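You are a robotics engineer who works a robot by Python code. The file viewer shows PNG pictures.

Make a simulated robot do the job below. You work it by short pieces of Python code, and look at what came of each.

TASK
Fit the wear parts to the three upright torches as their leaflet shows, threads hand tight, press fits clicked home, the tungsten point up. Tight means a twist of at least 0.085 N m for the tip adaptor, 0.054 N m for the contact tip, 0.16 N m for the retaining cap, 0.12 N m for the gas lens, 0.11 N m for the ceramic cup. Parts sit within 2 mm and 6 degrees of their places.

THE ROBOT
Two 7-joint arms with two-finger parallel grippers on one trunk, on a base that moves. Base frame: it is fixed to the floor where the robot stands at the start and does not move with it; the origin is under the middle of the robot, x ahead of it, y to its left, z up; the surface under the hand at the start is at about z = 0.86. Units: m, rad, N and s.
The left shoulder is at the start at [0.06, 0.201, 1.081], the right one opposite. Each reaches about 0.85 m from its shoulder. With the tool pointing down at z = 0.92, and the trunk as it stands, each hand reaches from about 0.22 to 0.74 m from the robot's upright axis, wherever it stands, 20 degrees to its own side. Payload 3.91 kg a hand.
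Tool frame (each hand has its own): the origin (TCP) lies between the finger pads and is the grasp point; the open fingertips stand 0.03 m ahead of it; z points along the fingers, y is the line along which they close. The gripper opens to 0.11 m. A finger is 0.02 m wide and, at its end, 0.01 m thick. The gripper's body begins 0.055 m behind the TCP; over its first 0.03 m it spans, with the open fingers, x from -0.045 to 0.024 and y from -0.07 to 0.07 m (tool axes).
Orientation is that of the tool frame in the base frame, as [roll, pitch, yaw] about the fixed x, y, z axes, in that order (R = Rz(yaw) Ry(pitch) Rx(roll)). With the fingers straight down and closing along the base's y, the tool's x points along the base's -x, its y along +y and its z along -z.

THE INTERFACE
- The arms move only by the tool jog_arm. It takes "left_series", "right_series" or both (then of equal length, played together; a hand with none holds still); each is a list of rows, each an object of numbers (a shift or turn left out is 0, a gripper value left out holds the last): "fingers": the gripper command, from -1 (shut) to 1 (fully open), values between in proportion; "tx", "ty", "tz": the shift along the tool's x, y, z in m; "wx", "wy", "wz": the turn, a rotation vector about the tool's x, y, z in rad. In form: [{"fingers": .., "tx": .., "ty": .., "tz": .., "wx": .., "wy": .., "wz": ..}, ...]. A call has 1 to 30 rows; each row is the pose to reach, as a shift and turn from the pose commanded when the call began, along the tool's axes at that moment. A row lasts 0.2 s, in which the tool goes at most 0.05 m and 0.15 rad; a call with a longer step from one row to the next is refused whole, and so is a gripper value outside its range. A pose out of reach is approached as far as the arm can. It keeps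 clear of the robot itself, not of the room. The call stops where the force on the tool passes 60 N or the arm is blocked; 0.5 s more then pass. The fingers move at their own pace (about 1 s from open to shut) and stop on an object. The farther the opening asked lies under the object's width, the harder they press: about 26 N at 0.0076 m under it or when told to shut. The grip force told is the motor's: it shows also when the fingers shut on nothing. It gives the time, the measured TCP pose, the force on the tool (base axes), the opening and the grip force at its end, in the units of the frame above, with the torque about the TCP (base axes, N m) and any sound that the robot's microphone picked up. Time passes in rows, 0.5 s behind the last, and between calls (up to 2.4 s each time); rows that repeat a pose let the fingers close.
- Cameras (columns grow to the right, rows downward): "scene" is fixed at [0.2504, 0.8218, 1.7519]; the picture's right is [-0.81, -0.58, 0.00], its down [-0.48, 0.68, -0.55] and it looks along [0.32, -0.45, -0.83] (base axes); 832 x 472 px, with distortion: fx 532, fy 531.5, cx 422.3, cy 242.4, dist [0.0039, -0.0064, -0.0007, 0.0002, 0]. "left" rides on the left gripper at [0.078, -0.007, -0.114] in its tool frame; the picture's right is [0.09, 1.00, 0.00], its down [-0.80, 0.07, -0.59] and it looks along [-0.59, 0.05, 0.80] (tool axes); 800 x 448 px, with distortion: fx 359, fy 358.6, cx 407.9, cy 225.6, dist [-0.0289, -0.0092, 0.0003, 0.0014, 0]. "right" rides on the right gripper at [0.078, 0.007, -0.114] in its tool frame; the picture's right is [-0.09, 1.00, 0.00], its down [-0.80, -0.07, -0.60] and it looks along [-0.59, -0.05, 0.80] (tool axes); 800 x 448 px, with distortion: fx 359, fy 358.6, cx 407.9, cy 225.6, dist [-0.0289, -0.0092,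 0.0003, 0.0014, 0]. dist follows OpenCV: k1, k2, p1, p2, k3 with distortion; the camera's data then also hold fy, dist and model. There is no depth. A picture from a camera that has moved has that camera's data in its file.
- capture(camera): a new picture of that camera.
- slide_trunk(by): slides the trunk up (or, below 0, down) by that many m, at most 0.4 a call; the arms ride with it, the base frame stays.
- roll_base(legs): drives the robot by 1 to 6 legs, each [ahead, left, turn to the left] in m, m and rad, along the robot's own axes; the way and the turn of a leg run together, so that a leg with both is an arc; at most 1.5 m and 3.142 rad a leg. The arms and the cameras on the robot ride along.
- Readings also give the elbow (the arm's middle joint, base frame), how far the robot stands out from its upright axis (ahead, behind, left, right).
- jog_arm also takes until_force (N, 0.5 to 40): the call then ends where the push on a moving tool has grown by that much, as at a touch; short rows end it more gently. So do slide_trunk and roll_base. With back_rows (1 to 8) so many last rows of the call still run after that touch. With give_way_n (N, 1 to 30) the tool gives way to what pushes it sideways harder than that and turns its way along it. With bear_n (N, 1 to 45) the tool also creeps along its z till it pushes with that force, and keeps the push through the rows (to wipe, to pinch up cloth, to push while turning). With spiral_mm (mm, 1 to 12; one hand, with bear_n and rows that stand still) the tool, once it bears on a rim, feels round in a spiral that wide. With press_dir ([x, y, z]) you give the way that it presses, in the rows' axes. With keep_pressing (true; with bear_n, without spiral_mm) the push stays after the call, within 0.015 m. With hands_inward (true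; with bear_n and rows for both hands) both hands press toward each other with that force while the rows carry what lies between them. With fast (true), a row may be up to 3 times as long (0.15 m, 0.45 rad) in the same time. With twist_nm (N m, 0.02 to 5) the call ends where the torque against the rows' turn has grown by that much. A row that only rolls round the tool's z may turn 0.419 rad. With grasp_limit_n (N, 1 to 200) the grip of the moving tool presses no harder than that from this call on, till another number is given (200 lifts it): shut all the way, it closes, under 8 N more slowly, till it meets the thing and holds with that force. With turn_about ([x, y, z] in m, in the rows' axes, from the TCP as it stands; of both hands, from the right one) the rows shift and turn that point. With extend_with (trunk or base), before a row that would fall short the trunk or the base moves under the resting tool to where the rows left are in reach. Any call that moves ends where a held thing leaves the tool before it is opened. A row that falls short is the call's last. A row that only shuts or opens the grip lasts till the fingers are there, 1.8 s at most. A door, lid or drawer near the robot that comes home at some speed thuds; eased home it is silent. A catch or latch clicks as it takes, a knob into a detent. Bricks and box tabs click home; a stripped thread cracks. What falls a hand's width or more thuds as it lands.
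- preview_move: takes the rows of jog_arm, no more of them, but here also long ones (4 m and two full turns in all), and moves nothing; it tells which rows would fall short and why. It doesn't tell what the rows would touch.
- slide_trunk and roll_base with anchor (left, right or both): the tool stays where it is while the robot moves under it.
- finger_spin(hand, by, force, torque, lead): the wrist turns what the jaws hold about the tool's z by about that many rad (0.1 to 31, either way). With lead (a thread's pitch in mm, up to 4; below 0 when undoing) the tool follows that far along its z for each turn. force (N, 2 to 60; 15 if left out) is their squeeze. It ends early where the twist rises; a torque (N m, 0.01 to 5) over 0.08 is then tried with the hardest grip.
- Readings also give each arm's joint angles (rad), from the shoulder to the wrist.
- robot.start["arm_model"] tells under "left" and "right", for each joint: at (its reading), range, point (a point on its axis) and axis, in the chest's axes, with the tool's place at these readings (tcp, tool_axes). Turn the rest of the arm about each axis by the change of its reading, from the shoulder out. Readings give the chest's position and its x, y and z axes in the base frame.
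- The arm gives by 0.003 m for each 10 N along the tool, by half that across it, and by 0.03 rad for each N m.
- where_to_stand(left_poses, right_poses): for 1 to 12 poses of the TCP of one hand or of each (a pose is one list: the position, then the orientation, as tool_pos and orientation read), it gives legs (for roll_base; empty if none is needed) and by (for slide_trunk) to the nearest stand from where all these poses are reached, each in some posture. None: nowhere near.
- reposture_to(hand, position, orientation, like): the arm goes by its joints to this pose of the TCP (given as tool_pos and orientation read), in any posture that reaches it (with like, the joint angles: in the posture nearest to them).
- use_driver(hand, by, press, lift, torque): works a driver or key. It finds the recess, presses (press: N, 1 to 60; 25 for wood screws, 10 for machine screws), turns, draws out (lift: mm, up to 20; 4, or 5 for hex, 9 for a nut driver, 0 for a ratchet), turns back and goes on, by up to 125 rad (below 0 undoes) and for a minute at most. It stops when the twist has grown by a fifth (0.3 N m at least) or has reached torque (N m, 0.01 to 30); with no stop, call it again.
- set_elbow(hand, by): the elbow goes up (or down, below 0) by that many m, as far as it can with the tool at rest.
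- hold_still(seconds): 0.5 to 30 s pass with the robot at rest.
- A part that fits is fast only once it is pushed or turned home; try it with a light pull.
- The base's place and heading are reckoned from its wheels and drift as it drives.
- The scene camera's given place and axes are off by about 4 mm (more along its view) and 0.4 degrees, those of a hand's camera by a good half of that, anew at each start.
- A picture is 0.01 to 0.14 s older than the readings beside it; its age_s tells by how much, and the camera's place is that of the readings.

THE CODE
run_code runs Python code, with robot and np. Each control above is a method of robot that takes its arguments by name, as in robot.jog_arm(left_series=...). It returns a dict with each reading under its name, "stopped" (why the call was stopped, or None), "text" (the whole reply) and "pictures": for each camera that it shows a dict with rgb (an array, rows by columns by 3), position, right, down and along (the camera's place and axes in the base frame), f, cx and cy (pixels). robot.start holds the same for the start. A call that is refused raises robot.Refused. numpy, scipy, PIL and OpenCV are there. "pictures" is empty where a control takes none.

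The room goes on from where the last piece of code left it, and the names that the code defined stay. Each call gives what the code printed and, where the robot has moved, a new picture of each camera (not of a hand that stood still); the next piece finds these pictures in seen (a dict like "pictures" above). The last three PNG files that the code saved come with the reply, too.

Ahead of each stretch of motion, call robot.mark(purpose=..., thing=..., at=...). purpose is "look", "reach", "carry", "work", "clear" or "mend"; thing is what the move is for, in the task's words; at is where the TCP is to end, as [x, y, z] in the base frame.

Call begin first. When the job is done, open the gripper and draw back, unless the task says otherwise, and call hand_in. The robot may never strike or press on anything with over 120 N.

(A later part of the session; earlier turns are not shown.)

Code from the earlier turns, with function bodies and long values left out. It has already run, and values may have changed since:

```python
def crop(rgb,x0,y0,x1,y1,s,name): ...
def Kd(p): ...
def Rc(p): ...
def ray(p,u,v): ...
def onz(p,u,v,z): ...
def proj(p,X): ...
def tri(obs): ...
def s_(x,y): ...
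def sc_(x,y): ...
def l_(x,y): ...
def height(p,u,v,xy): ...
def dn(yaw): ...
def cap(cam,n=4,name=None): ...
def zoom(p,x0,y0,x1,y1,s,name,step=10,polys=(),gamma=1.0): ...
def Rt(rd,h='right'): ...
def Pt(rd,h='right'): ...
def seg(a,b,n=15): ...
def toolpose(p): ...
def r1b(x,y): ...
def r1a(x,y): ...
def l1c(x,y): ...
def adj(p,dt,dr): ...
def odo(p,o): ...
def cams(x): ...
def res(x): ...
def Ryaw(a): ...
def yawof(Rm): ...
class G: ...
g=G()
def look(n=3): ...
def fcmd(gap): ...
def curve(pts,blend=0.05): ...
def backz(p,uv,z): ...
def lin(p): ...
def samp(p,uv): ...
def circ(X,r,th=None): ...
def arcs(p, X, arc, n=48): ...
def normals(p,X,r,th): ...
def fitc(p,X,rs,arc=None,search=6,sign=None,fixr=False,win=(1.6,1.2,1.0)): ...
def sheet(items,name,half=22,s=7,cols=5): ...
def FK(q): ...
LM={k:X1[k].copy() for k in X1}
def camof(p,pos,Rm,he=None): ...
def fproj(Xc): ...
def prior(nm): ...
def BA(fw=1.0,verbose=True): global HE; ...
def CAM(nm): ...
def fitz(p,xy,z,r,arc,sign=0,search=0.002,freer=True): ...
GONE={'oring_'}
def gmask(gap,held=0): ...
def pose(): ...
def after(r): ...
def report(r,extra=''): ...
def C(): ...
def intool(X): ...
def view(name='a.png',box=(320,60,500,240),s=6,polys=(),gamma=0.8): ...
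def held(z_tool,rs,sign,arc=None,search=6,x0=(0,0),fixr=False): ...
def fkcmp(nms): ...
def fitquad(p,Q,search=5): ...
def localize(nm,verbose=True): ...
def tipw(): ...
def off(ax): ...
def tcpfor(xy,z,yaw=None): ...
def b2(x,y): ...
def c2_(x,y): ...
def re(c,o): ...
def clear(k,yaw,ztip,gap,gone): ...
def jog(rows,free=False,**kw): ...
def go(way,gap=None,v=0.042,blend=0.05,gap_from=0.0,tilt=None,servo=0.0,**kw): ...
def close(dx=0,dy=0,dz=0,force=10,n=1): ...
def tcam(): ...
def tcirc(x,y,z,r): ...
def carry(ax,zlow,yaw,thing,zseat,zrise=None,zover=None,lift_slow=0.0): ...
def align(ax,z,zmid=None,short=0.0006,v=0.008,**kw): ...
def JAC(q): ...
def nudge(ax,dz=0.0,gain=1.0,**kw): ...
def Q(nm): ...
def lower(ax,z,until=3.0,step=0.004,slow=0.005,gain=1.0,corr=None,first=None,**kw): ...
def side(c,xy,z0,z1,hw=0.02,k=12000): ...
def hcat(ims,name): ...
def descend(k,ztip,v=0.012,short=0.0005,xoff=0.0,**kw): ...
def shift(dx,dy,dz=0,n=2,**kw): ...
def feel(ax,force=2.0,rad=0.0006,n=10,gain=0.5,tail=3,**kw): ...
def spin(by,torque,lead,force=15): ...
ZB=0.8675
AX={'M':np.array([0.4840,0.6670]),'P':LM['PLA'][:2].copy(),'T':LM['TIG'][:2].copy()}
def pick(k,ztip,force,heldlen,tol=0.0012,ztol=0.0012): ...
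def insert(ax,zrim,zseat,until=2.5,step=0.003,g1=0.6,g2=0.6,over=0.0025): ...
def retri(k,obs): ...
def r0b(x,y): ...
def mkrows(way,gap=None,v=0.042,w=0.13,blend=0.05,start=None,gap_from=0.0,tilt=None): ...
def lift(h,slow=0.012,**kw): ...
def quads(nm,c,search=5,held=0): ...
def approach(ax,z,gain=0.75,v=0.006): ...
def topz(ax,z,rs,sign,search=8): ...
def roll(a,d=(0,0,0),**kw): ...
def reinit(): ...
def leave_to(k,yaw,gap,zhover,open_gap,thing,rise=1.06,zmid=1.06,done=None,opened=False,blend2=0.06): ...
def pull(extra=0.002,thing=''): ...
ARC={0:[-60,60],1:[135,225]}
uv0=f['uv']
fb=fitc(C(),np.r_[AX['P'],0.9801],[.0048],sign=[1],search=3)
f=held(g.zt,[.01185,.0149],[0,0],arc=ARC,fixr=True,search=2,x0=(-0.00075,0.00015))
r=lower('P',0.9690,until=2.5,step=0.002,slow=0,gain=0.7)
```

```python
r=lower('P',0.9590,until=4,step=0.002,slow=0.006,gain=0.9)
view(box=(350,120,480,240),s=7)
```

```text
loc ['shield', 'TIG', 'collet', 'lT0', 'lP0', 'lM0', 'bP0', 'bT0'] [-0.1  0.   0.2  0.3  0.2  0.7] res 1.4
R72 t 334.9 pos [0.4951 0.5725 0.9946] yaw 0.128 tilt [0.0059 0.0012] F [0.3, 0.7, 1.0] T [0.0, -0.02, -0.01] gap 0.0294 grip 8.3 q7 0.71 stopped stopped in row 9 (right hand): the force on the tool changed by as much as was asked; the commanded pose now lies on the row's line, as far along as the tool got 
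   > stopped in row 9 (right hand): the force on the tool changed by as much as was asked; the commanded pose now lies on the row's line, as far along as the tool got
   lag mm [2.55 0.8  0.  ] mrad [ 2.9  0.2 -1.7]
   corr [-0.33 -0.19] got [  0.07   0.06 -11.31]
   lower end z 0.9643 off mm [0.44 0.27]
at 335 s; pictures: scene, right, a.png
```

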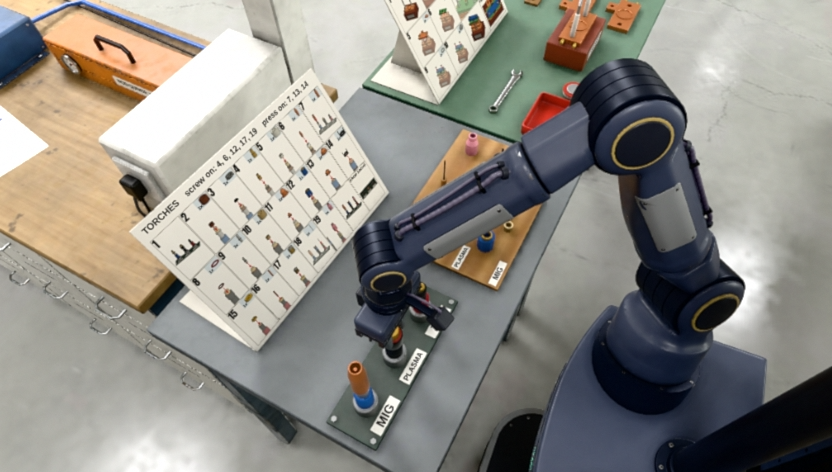

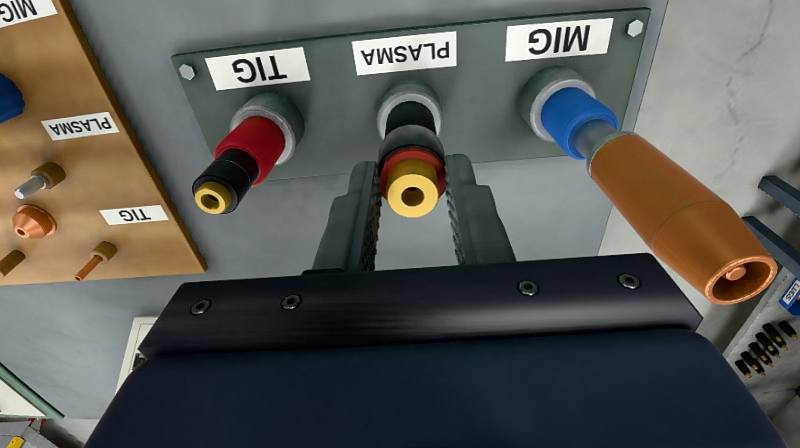

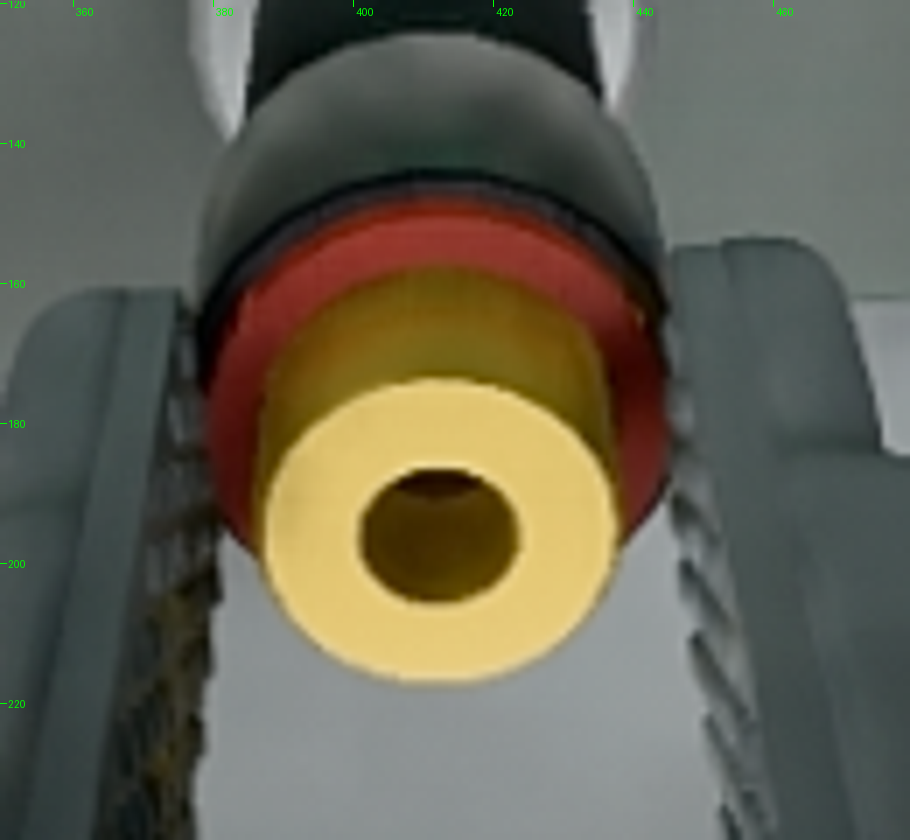

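```python
f=fitz(C(),AX['P'],0.964,0.0163,[-65,65],1,0.002); print('shoulder',f['z'],f['r'])
c17,c18,c20=[CAM(n) for n in ('R17','R18','R20')]
obs=[]
for n in ('R17','R18','R20','R42','R43','R44','R45'):
    f=fitc(CAM(n),LM['electrode'],[.0033],sign=[-1],search=3); obs.append((CAM(n),*f['uv']))
retri('electrode',obs)
leave_to('electrode',-0.3,0.023,LM['electrode'][2]+0.03+0.012,0.04,'electrode (step 9)',rise=1.05,zmid=1.035,done='O-ring')
c=C(); X=LM['electrode']; view(box=(370,110,450,200),s=10,polys=[proj(c,circ(X,.0033))[::2],proj(c,circ(np.r_[X[:2],0.8835],.0057))[::2]])
Ln=cap('left',6); zoom(Ln,85,130,175,200,9,'b.png',10)
```

```text
shoulder 0.9642117822304845 0.01731756854561505
electrode [0.5505 0.2955 0.9023] 0.3
   loc ['yellow', 'lens', 'swirl', 'cap'] [-0.3  0.  -0.4  0.3 -0.1 -0.1] res 0.6
R73 t 338.4 pos [0.5497 0.2944 0.9442] yaw -0.301 tilt [0.002  0.0039] F [-0.4, -0.1, -0.4] T [0.0, 0.0, 0.01] gap 0.0254 grip 0.1 q7 0.442 stopped None 
   lag mm [-0.82 -1.15 -0.08] mrad [-1.   2.9 -1.4]
   err mm [-0.82 -1.15 -0.08] rows 11
at 338 s; pictures: scene, right, a.png, b.png
```

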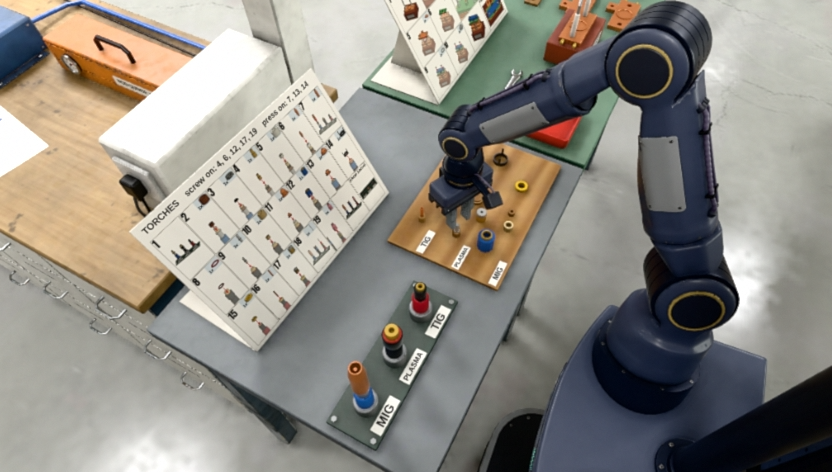

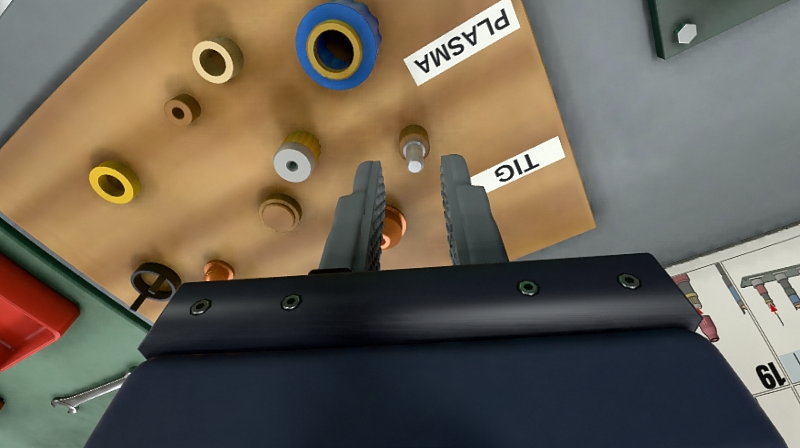

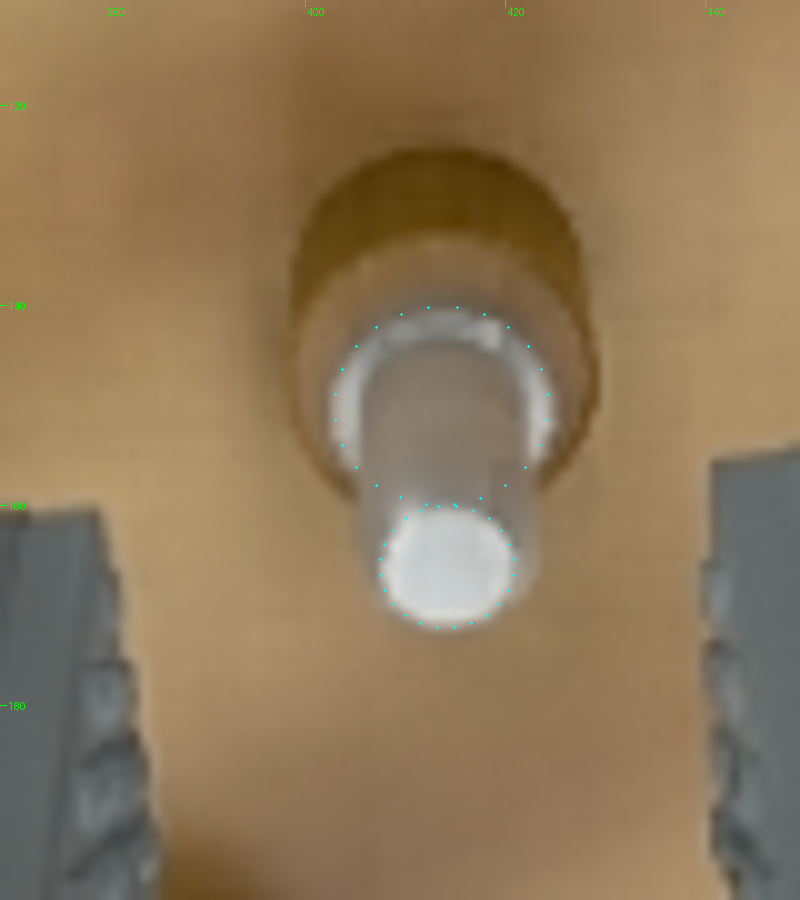

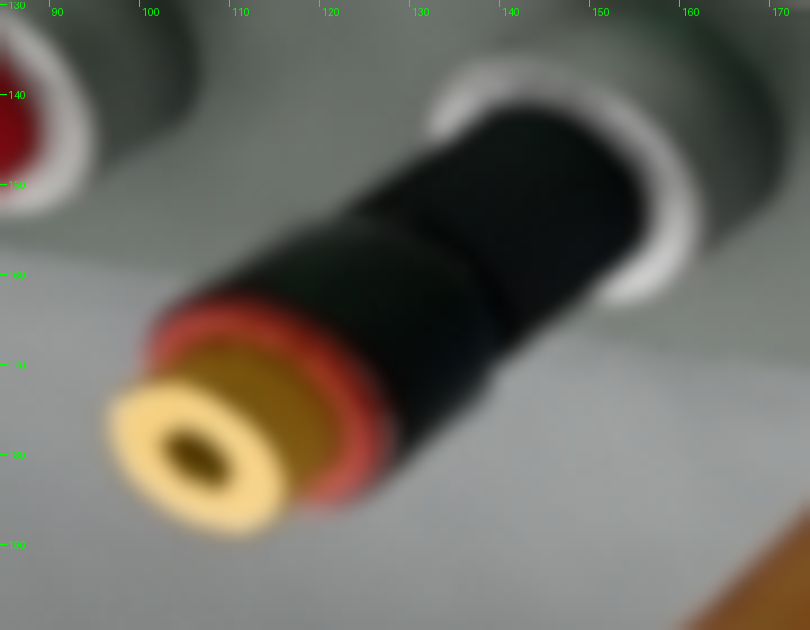

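```python
t=descend('electrode',0.8865,short=0.0006); dz=pose()[0][2]-0.03-0.8865
GONE.add('electrode'); g.held=0.018
if np.hypot(*t[:2])>0.0008 or abs(dz)>0.001: close(t[0]*.7,t[1]*.7,dz*.7,force=12)
else: close(force=12)
g.zt=pose()[0][2]-LM['electrode'][2]; zsh=pose()[0][2]-0.8805; print(g.zt,zsh,np.round(intool(LM['electrode'])*1e3,2))
f=held(g.zt,[.0033],[-1],search=3); uv0=f['uv']; im1=view(None,box=(380,130,450,210),s=10,polys=[f['pts']])
robot.mark(purpose='carry',thing='electrode into the plasma torch',at=[0.496,0.5727,1.016])
lift(0.045,slow=0.014)
f=held(g.zt,[.0033],[-1],search=3); print(f['uv']-uv0)
view(box=(380,130,450,210),s=10,polys=[f['pts'],tcirc(*f['t'][:2],zsh,.0057)[::2],tcirc(*f['t'][:2],zsh+0.011,.0041)[::2]])
```

```text
loc ['yellow', 'lens', 'swirl', 'cap'] [-0.3 -0.6 -0.1 -0.5 -0.1  0.6] res 0.5
R74 t 339.8 pos [0.5505 0.2946 0.917 ] yaw -0.302 tilt [ 0.0062 -0.0009] F [-0.2, 0.3, 0.0] T [-0.04, 0.0, -0.01] gap 0.0254 grip 0.0 q7 0.428 stopped None 
   lag mm [-0.32 -1.44  0.46] mrad [ 3.2 -1.9 -2.2]
   part in tool [ 0.3   0.81 14.73] tips z 0.8870
   loc ['yellow', 'lens', 'swirl', 'cap', 'bT0'] [-0.1 -0.1 -0.3  0.1  0.4  0.8] res 0.7
R75 t 342.5 pos [0.5501 0.2959 0.9169] yaw -0.302 tilt [0.0043 0.0013] F [1.1, -2.0, 0.2] T [-0.04, 0.0, 0.04] gap 0.008 grip 15.7 q7 0.433 stopped None 
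   > right_mean force: [-0.02, 0.15, -0.09]
   lag mm [-0.62 -0.53  0.61] mrad [ 1.3  0.3 -1.8]
0.014585384023299452 0.03638373443150689 [-0.47 -0.28 14.58]
   held [-0.65  0.   14.59] r [3.22] rms 0.06 48
   loc ['yellow', 'lens', 'swirl', 'cap', 'bT0'] [-0.3 -0.4  0.7 -0.1  0.   0.2] res 0.7
R76 t 344.3 pos [0.5497 0.2979 0.9611] yaw -0.302 tilt [0.0055 0.0018] F [0.1, 0.1, -0.8] T [0.04, -0.02, 0.0] gap 0.008 grip 15.2 q7 0.456 stopped None 
   lag mm [-1.04  1.46 -0.16] mrad [ 2.5  0.9 -1.7]
   held [-0.63  0.01 14.59] r [3.22] rms 0.06 48
[ 0.01260406 -0.04487592]
at 344 s; pictures: scene, right, a.png
```

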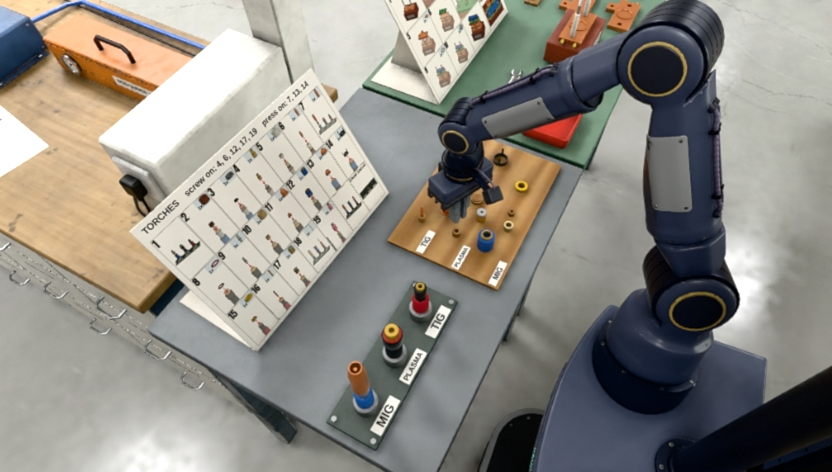

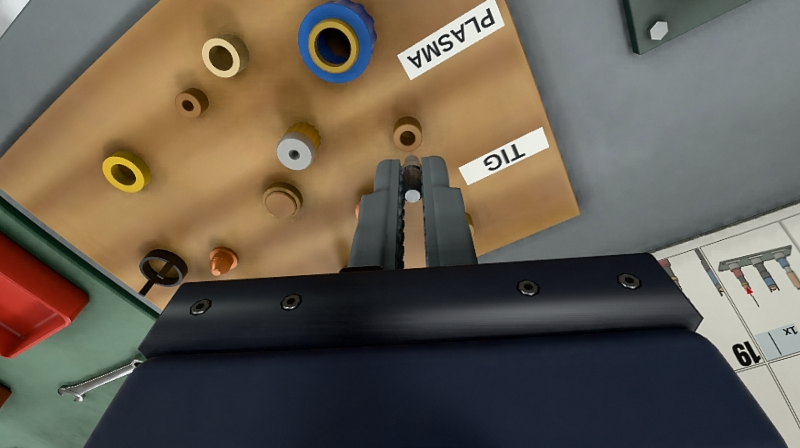

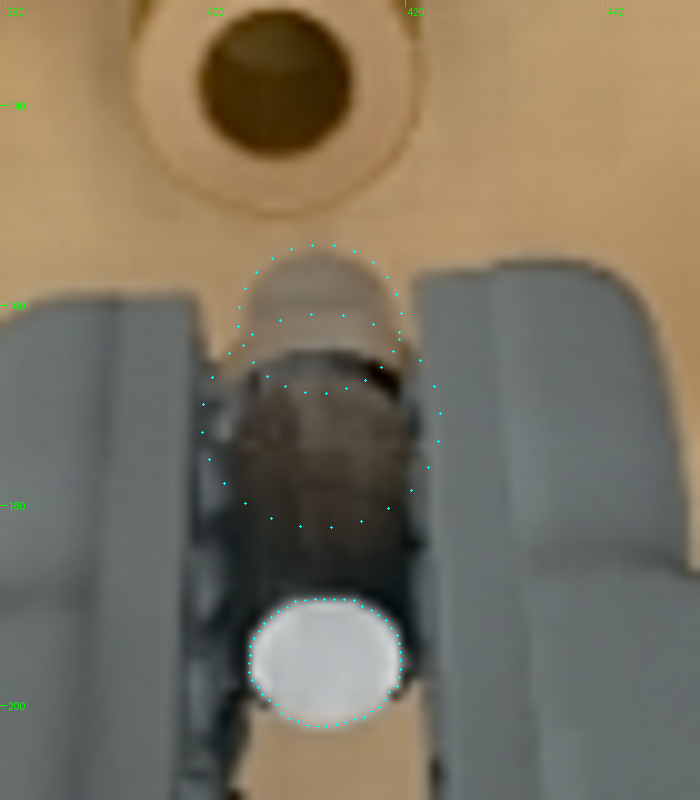

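```python
g.tip=np.array([-0.00063,0.0,zsh+0.011]); g.cp=g.cp+0.6*(pose()[0]-g.cp)
carry('P',0.993,0.0,'electrode into the plasma torch',0.969,zrise=1.045)
f=held(g.zt,[.0033],[-1],search=3); print(f['uv']-uv0)
o=approach('P',0.9830,gain=0.7,v=0.005)
view(box=(370,130,460,220),s=9,polys=[proj(C(),circ(np.r_[AX['P'],0.9801],.0048))[::2],proj(C(),circ(tipw(),.0037))[::2]])
```

```text
loc ['lens', 'shield', 'cap', 'TIG', 'collet', 'lT0', 'lP0', 'bM0', 'bP0', 'bT0'] [-0.4 -0.2 -0.4  0.9  0.3  0.6] res 1.9
R77 t 347.3 pos [0.4975 0.5735 1.042 ] yaw -0.006 tilt [0.0037 0.0013] F [0.0, 0.0, -0.4] T [-0.01, -0.02, -0.01] gap 0.008 grip 15.1 q7 0.827 stopped None 
   lag mm [2.12 0.82 1.64] mrad [ 0.7  0.3 -6.3]
   err mm [2.12 0.82 1.64] rows 11
   lower end z 0.9946 off mm [2.06 0.99]
   held [-0.62  0.02 14.59] r [3.21] rms 0.07 48
[ 0.01818422 -0.07735842]
   loc ['lens', 'shield', 'cap', 'TIG', 'lT0', 'lP0', 'bM0', 'bP0', 'bT0'] [-0.8 -0.9  0.  -0.1  0.1 -0.6] res 0.9
R78 t 348.6 pos [0.4951 0.5718 1.0292] yaw -0.007 tilt [0.003  0.0013] F [0.0, 0.3, -0.2] T [0.03, -0.03, -0.02] gap 0.008 grip 15.0 q7 0.829 stopped None 
   lag mm [ 0.78 -0.39  0.19] mrad [-0.   0.3 -6.5]
   lower end z 0.9818 off mm [-0.41 -0.82]
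at 349 s; pictures: scene, right, a.png
```

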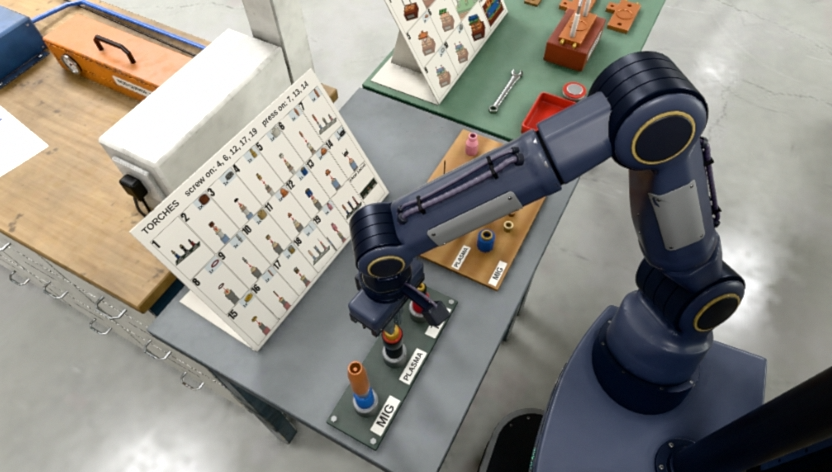

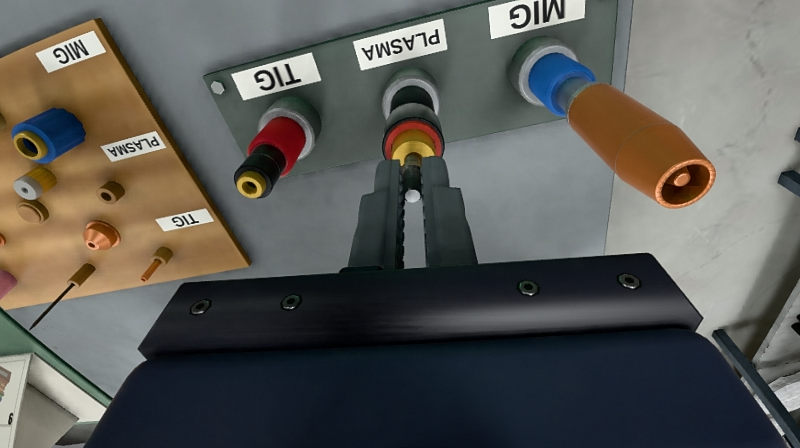

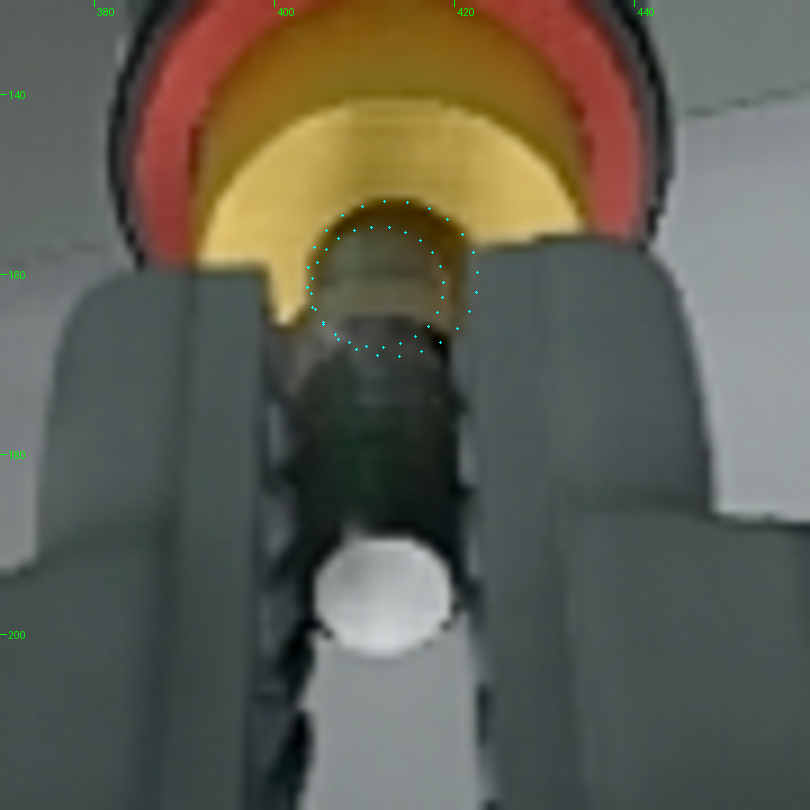

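```python
r=lower('P',0.9660,until=3,step=0.003,slow=0.005,gain=0.7,first=0.0003)
f=held(g.zt,[.0033],[-1],search=3); print(f['uv']-uv0)
view(box=(370,130,460,220),s=8)
```

```text
loc ['shield', 'TIG', 'collet', 'lT0', 'lP0', 'bM0', 'bP0', 'bT0'] [ 0.7  0.1  0.1 -0.4 -0.2 -0.1] res 1.4
R79 t 350.9 pos [0.495  0.5725 1.0164] yaw -0.006 tilt [ 0.0047 -0.0051] F [2.6, 0.4, -0.1] T [0.03, -0.09, -0.01] gap 0.008 grip 15.2 q7 0.834 stopped stopped in row 9 (right hand): the force on the tool changed by as much as was asked; the commanded pose now lies on the row's line, as far along as the tool got 
   > stopped in row 9 (right hand): the force on the tool changed by as much as was asked; the commanded pose now lies on the row's line, as far along as the tool got
   lag mm [ 0.48 -0.23  0.  ] mrad [ 1.8 -6.1 -6.5]
   corr [0.29 0.57] got [  0.29   0.82 -12.73]
   lower end z 0.9691 off mm [-0.12 -0.  ]
   held [-0.62  0.02 14.59] r [3.21] rms 0.06 48
[ 0.01996533 -0.07053196]
at 351 s; pictures: scene, right, a.png
```

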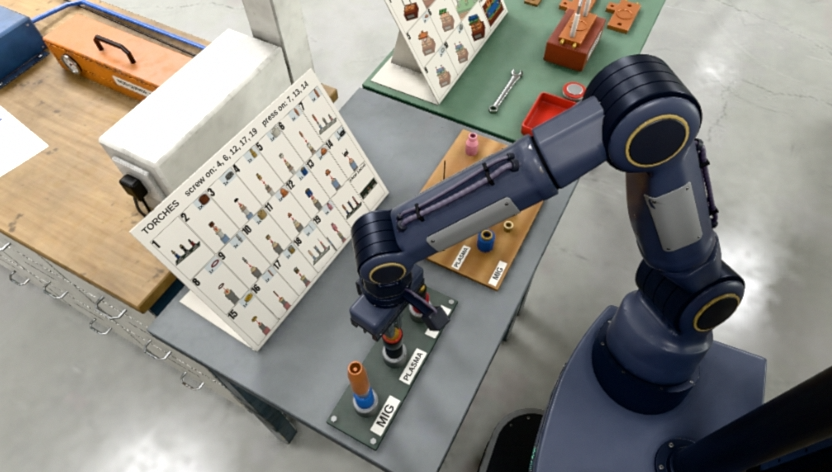

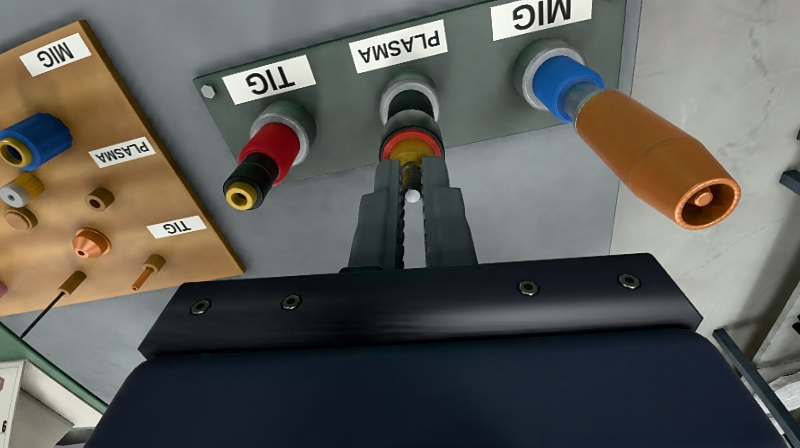

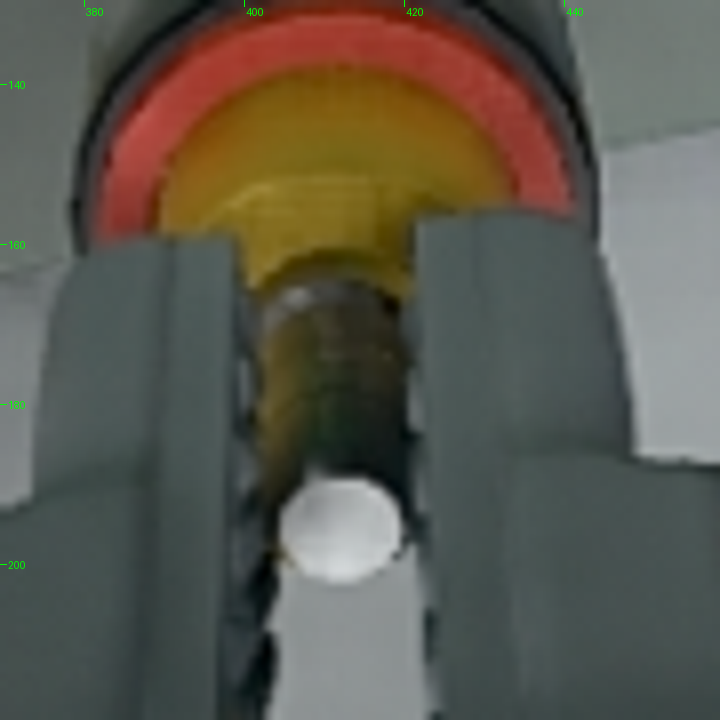

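```python
leave_to('swirl',-0.9,0.032,LM['swirl'][2]+0.03+0.014,0.022,'swirl ring (step 10)',rise=1.065,zmid=1.035,done='electrode')
t=descend('swirl',ZB+0.0035,short=0.0008); dz=pose()[0][2]-0.03-ZB-0.0035
view(box=(350,130,470,230),s=7)
```

```text
loc ['swirl', 'shield', 'cap', 'collet'] [-0.7  0.1 -0.2  0.2 -0.6  1. ] res 0.6
R80 t 354.6 pos [0.4718 0.222  0.9249] yaw -0.901 tilt [ 0.0059 -0.0008] F [0.4, 0.9, 0.9] T [0.01, -0.01, -0.01] gap 0.0318 grip 0.0 q7 0.805 stopped None 
   lag mm [-1.25 -2.08 -0.48] mrad [ 2.9 -1.8 -1.2]
   err mm [-1.25 -2.08 -0.48] rows 13
   loc ['swirl', 'cap'] [-0.9 -0.5 -0.  -0.5 -0.   0.6] res 0.4
R81 t 356.5 pos [0.4723 0.2252 0.8998] yaw -0.902 tilt [ 0.0057 -0.0023] F [-1.1, -0.1, 1.0] T [0.0, -0.02, -0.01] gap 0.0318 grip 0.0 q7 0.778 stopped None 
   lag mm [-1.37  0.1  -1.66] mrad [ 2.7 -3.3 -1.5]
   part in tool [-1.43 -0.26 18.33] tips z 0.8698
at 357 s; pictures: scene, right, a.png
```

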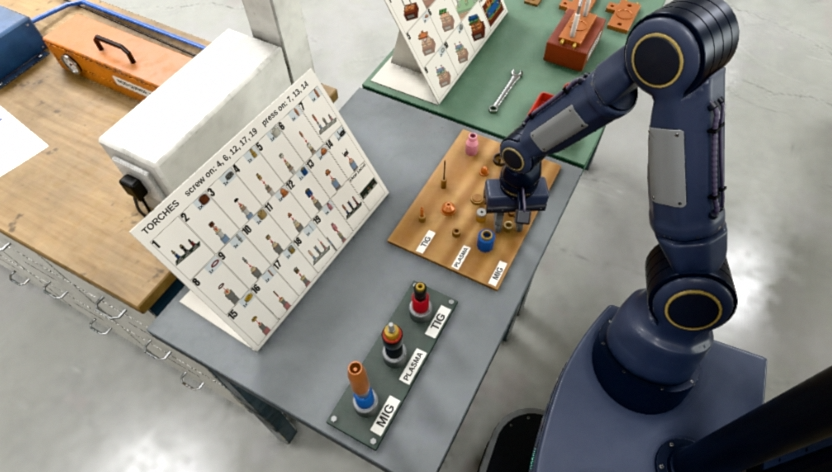

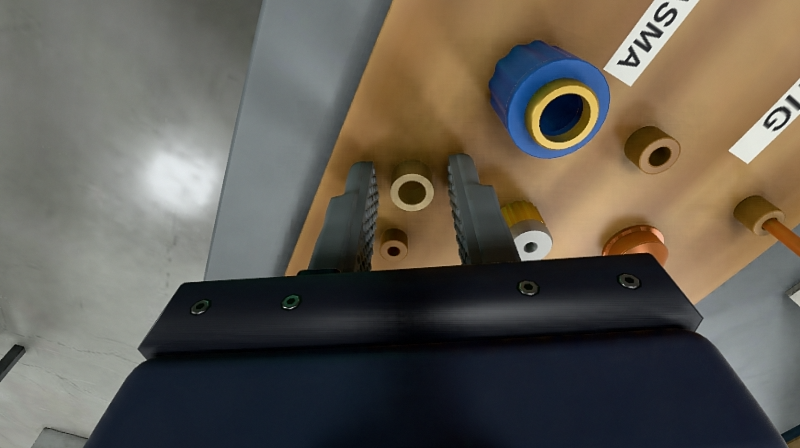

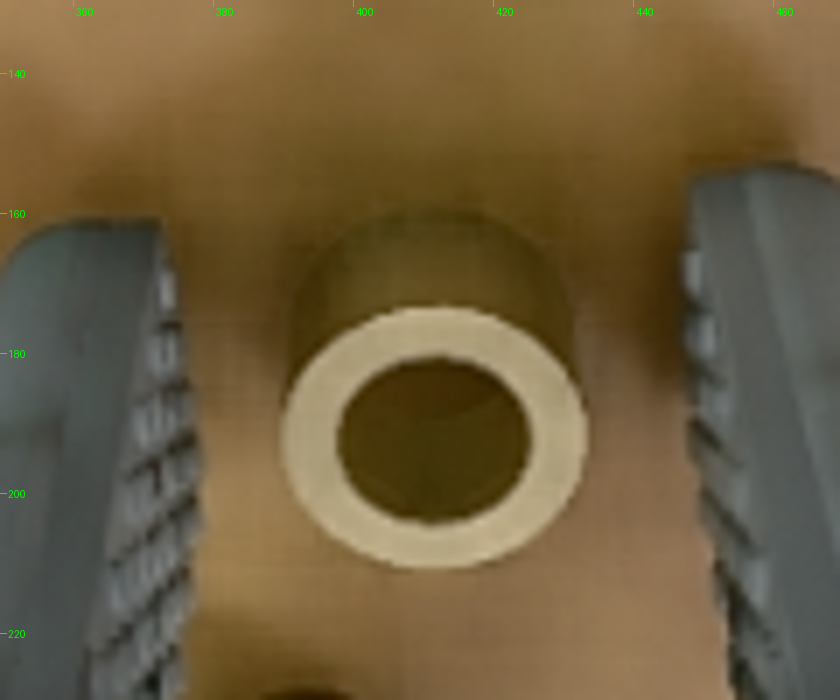

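```python
GONE.add('swirl'); g.held=0.004
close(force=10)
g.zt=pose()[0][2]-LM['swirl'][2]; g.zb=pose()[0][2]-ZB
f=held(g.zt,[.0061,.0094],[1,-1],x0=(-0.0014,0),search=4); uv0=f['uv']; g.tip=np.r_[f['t'][:2],g.zb]; g.cp=g.cp+0.6*(pose()[0]-g.cp)
carry('P',1.012,0.0,'swirl ring over the electrode',0.980,zrise=1.045)
f=held(g.zt,[.0061],[1],arc=[70,290],x0=g.tip[:2],search=3); print(f['uv']-uv0)
c=C(); fe=fitc(c,np.r_[AX['P'],1.0018],[.0033],sign=[-1],search=3); print('electrode top off',np.round((fe['X'][:2]-AX['P'])*1e3,2),fe['r'])
view(box=(360,120,470,230),s=8,polys=[f['pts'],fe['pts'],tcirc(*g.tip,.0094)[::2]])
```

```text
loc ['cap'] [-0.2 -0.7 -0.1 -0.   0.   0. ] res 0.2
R82 t 358.1 pos [0.4723 0.2256 0.9   ] yaw -0.902 tilt [0.0056 0.0029] F [0.4, -0.1, -0.8] T [0.01, 0.03, -0.01] gap 0.018 grip 10.0 q7 0.782 stopped None 
   > right_mean force: [-0.09, 0.25, -0.09]
   lag mm [-1.26  0.47 -1.17] mrad [ 2.6  1.9 -1.7]
   held [-1.26  0.06 18.58] r [6.19 9.47] rms 0.08 93
   loc ['lens', 'shield', 'cap', 'TIG', 'collet', 'lT0', 'lP0', 'bM0', 'bP0', 'bT0'] [-0.3 -0.1 -0.6  0.   2.1  0.2] res 1.4
R83 t 362.1 pos [0.4948 0.5717 1.0466] yaw -0.004 tilt [0.0038 0.0034] F [0.0, 0.1, -0.5] T [0.01, 0.0, 0.01] gap 0.0179 grip 9.1 q7 0.82 stopped None 
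   lag mm [ 0.03 -0.93  2.12] mrad [ 0.8  2.4 -4. ]
   err mm [ 0.03 -0.93  2.12] rows 14
   lower end z 1.0141 off mm [-0.08 -0.81]
   held [-1.36  0.06 18.58] r [6.11] rms 0.05 37
[0.00761358 0.18695882]
electrode top off [-0.11 -0.86] [0.00378018]
at 362 s; pictures: scene, right, a.png
```

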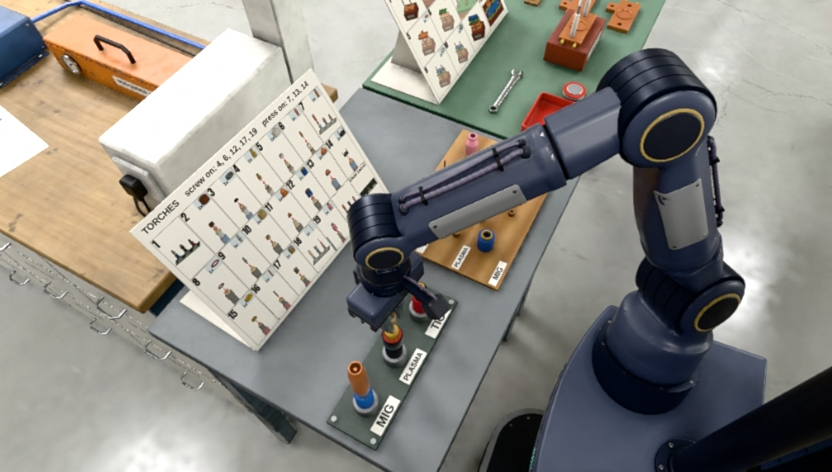

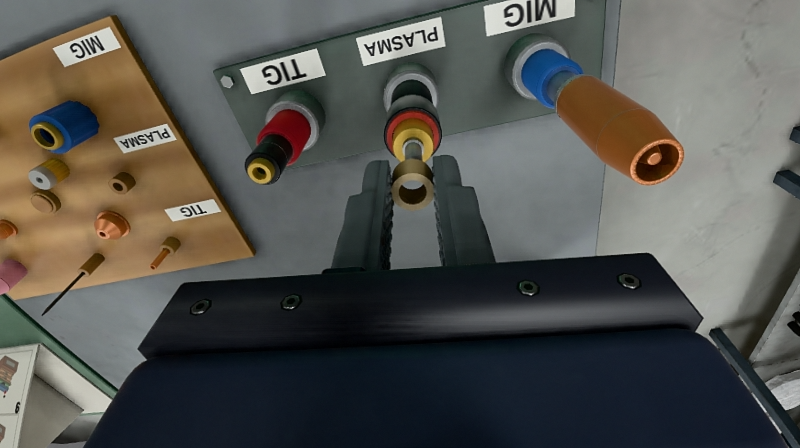

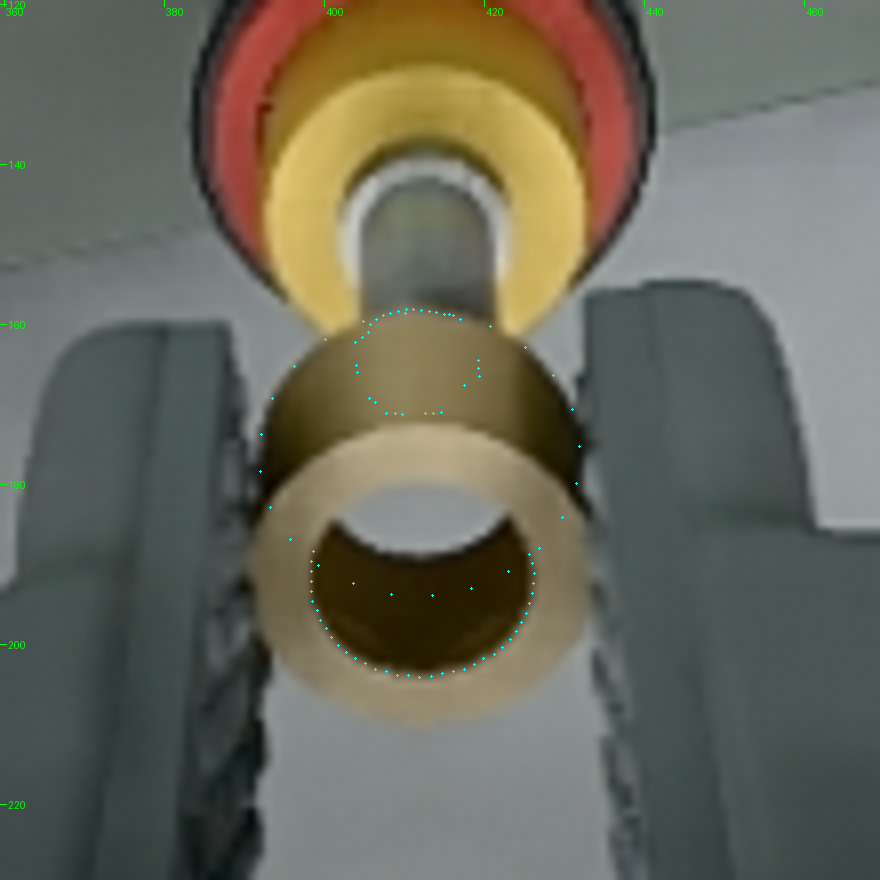

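```python
import inspect
print(pose()); print(g.tip, tipw(), off('P'))
```

```text
(array([0.49479619, 0.57173422, 1.04661282]), array([[-0.99998618,  0.00402368, -0.00338447],
       [ 0.00401073,  0.99998465,  0.00382236],
       [ 0.0033998 ,  0.00380873, -0.99998697]]))
   lower end z 1.0141 off mm [-0.08 -0.81]
[-0.00126124  0.00006273  0.0324966 ] [0.49594768 0.5719161  1.0141126 ] [-0.00008414 -0.00081021]
at 362 s; pictures: none, as the robot has not moved
```

```python
robot.mark(purpose='carry',thing='swirl ring',at=[0.4948,0.5725,0.9801+0.0325])
approach('P',1.0035,gain=0.6)
lower('P',0.9860,until=3.5,step=0.004,slow=0.002,gain=0.6)
print(g.r['text'][:600])
view(box=(300,150,520,330),s=4)
```

```text
loc ['lens', 'shield', 'cap', 'TIG', 'collet', 'lT0', 'lP0', 'bM0', 'bP0', 'bT0'] [-0.6  0.2  0.3  0.1  0.7  0.2] res 1.3
R84 t 363.3 pos [0.4955 0.5722 1.0349] yaw -0.004 tilt [0.0031 0.0038] F [0.4, 0.1, -0.6] T [0.04, 0.04, 0.0] gap 0.0179 grip 9.7 q7 0.82 stopped None 
   lag mm [ 0.7  -0.8   0.67] mrad [ 0.1  2.8 -4.5]
   lower end z 1.0024 off mm [ 0.63 -0.35]
   loc ['shield', 'TIG', 'collet', 'lT0', 'lP0', 'bM0', 'bP0', 'bT0'] [-0.1 -0.2  0.1 -0.5  1.1  0.3] res 1.2
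R85 t 365.0 pos [0.4964 0.5732 1.018 ] yaw -0.004 tilt [0.0037 0.0035] F [0.2, 0.4, -1.0] T [-0.05, 0.0, 0.01] gap 0.0179 grip 9.4 q7 0.82 stopped None 
   lag mm [ 1.97 -0.06  0.14] mrad [ 0.7  2.5 -4. ]
   corr [-0.38  0.21] got [  0.9    0.96 -16.9 ]
   lower end z 0.9855 off mm [1.53 0.61]
time: 365.0
left_tool_pos: [0.2606, 0.8839, 1.2395]
left_orientation: [-3.139, -0.002, -2.925]
left_contact_force: [0.5, 0.0, 0.3]
left_torque: [0.01, -0.03, 0.02]
left_finger_gap: 0.1102
left_gripper_force: 0.1
left_joint angles: [0.407, -0.26, 0.262, 1.618, -0.283, 1.716, -0.202]
left_elbow: [-0.0239, 0.7547, 1.3987]
right_tool_pos: [0.4968, 0.5737, 1.0183]
right_orientation: [3.138, -0.002, 3.137]
right_contact_force: [0.2, 0.4, -1.0]
right_torque: [-0.05, 0.0, 0.01]
right_finger_gap: 0.0179
right_gripper_force: 9.4
right_joint angles: [-0.693, 0.67, -0.234, 1.6, -0.18, 1.059, 0.82]
right_e
at 365 s; pictures: scene, right, a.png
```

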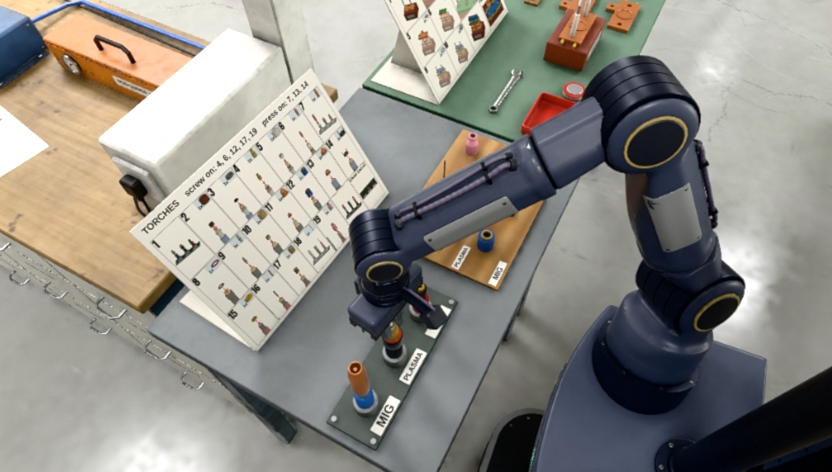

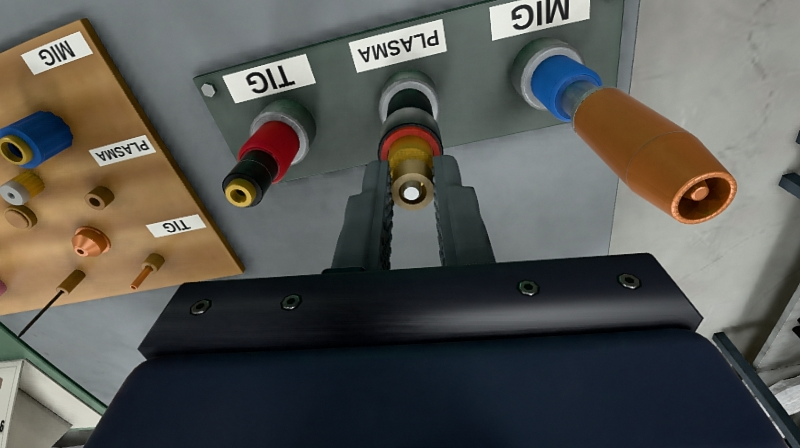

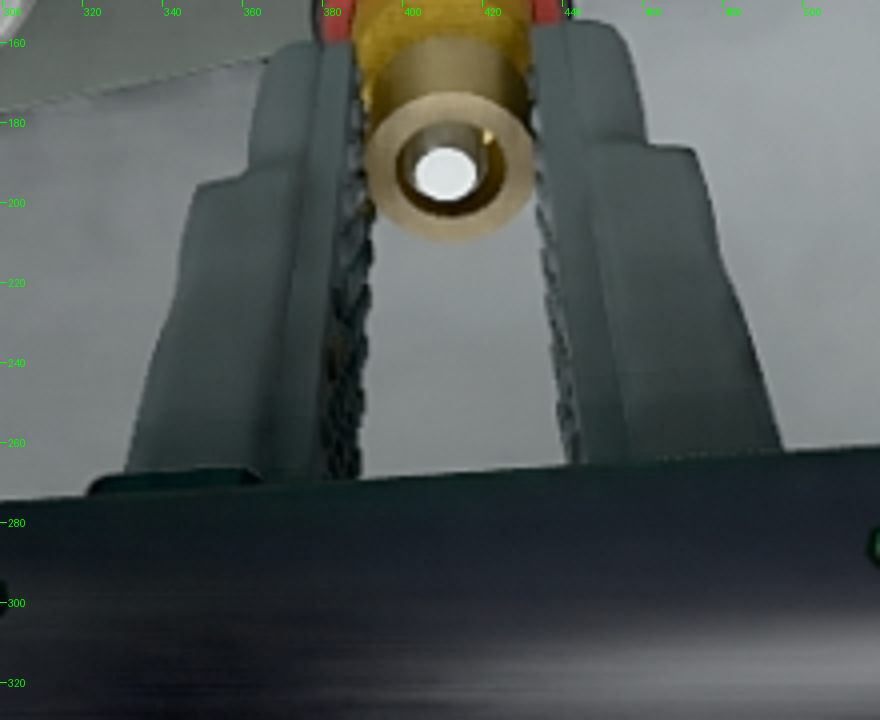

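```python
e=tipw()
f1=fitc(C(),[e[0],e[1],e[2]+0.0139],[0.00615],search=4,sign=1); print(f1['X'],f1['r'],f1['rms'])
f2=fitc(C(),[AX['P'][0],AX['P'][1],1.0018],[0.0034],search=4,sign=-1); print(f2['X'],f2['r'],f2['rms'])
print(AX['P'],e)
cap('left',3)
```

```text
[0.49759692 0.57329001 0.99937236] [0.00618957] 0.07985230058213709
[0.49662215 0.57278255 1.0018    ] [0.00323749] 0.05487493769384084
[0.49603182 0.57272631] [0.49756422 0.57333843 0.98547236]
at 365 s; pictures: none, as the robot has not moved
```

```python
r=feel('P',2.5,0.0003,n=5,gain=.7,tail=4)
view(box=(300,100,520,280),s=4)
```

```text
loc ['shield', 'TIG', 'collet', 'lT0', 'lP0', 'bM0', 'bP0', 'bT0'] [ 0.1  0.5 -0.1 -0.   0.5  0.8] res 1.3
R86 t 367.0 pos [0.495  0.5726 1.0133] yaw -0.004 tilt [0.0039 0.0024] F [0.6, 0.6, 2.3] T [0.0, -0.01, 0.0] gap 0.0179 grip 9.7 q7 0.824 stopped None 
   > right_mean force: [0.58, 0.2, 3.49]
   lag mm [ 1.59 -0.17  0.  ] mrad [ 0.9  1.4 -3.7]
   got [-1.42 -0.53 -4.66]
   lower end z 0.9808 off mm [0.11 0.08]
at 367 s; pictures: scene, right, a.png
```

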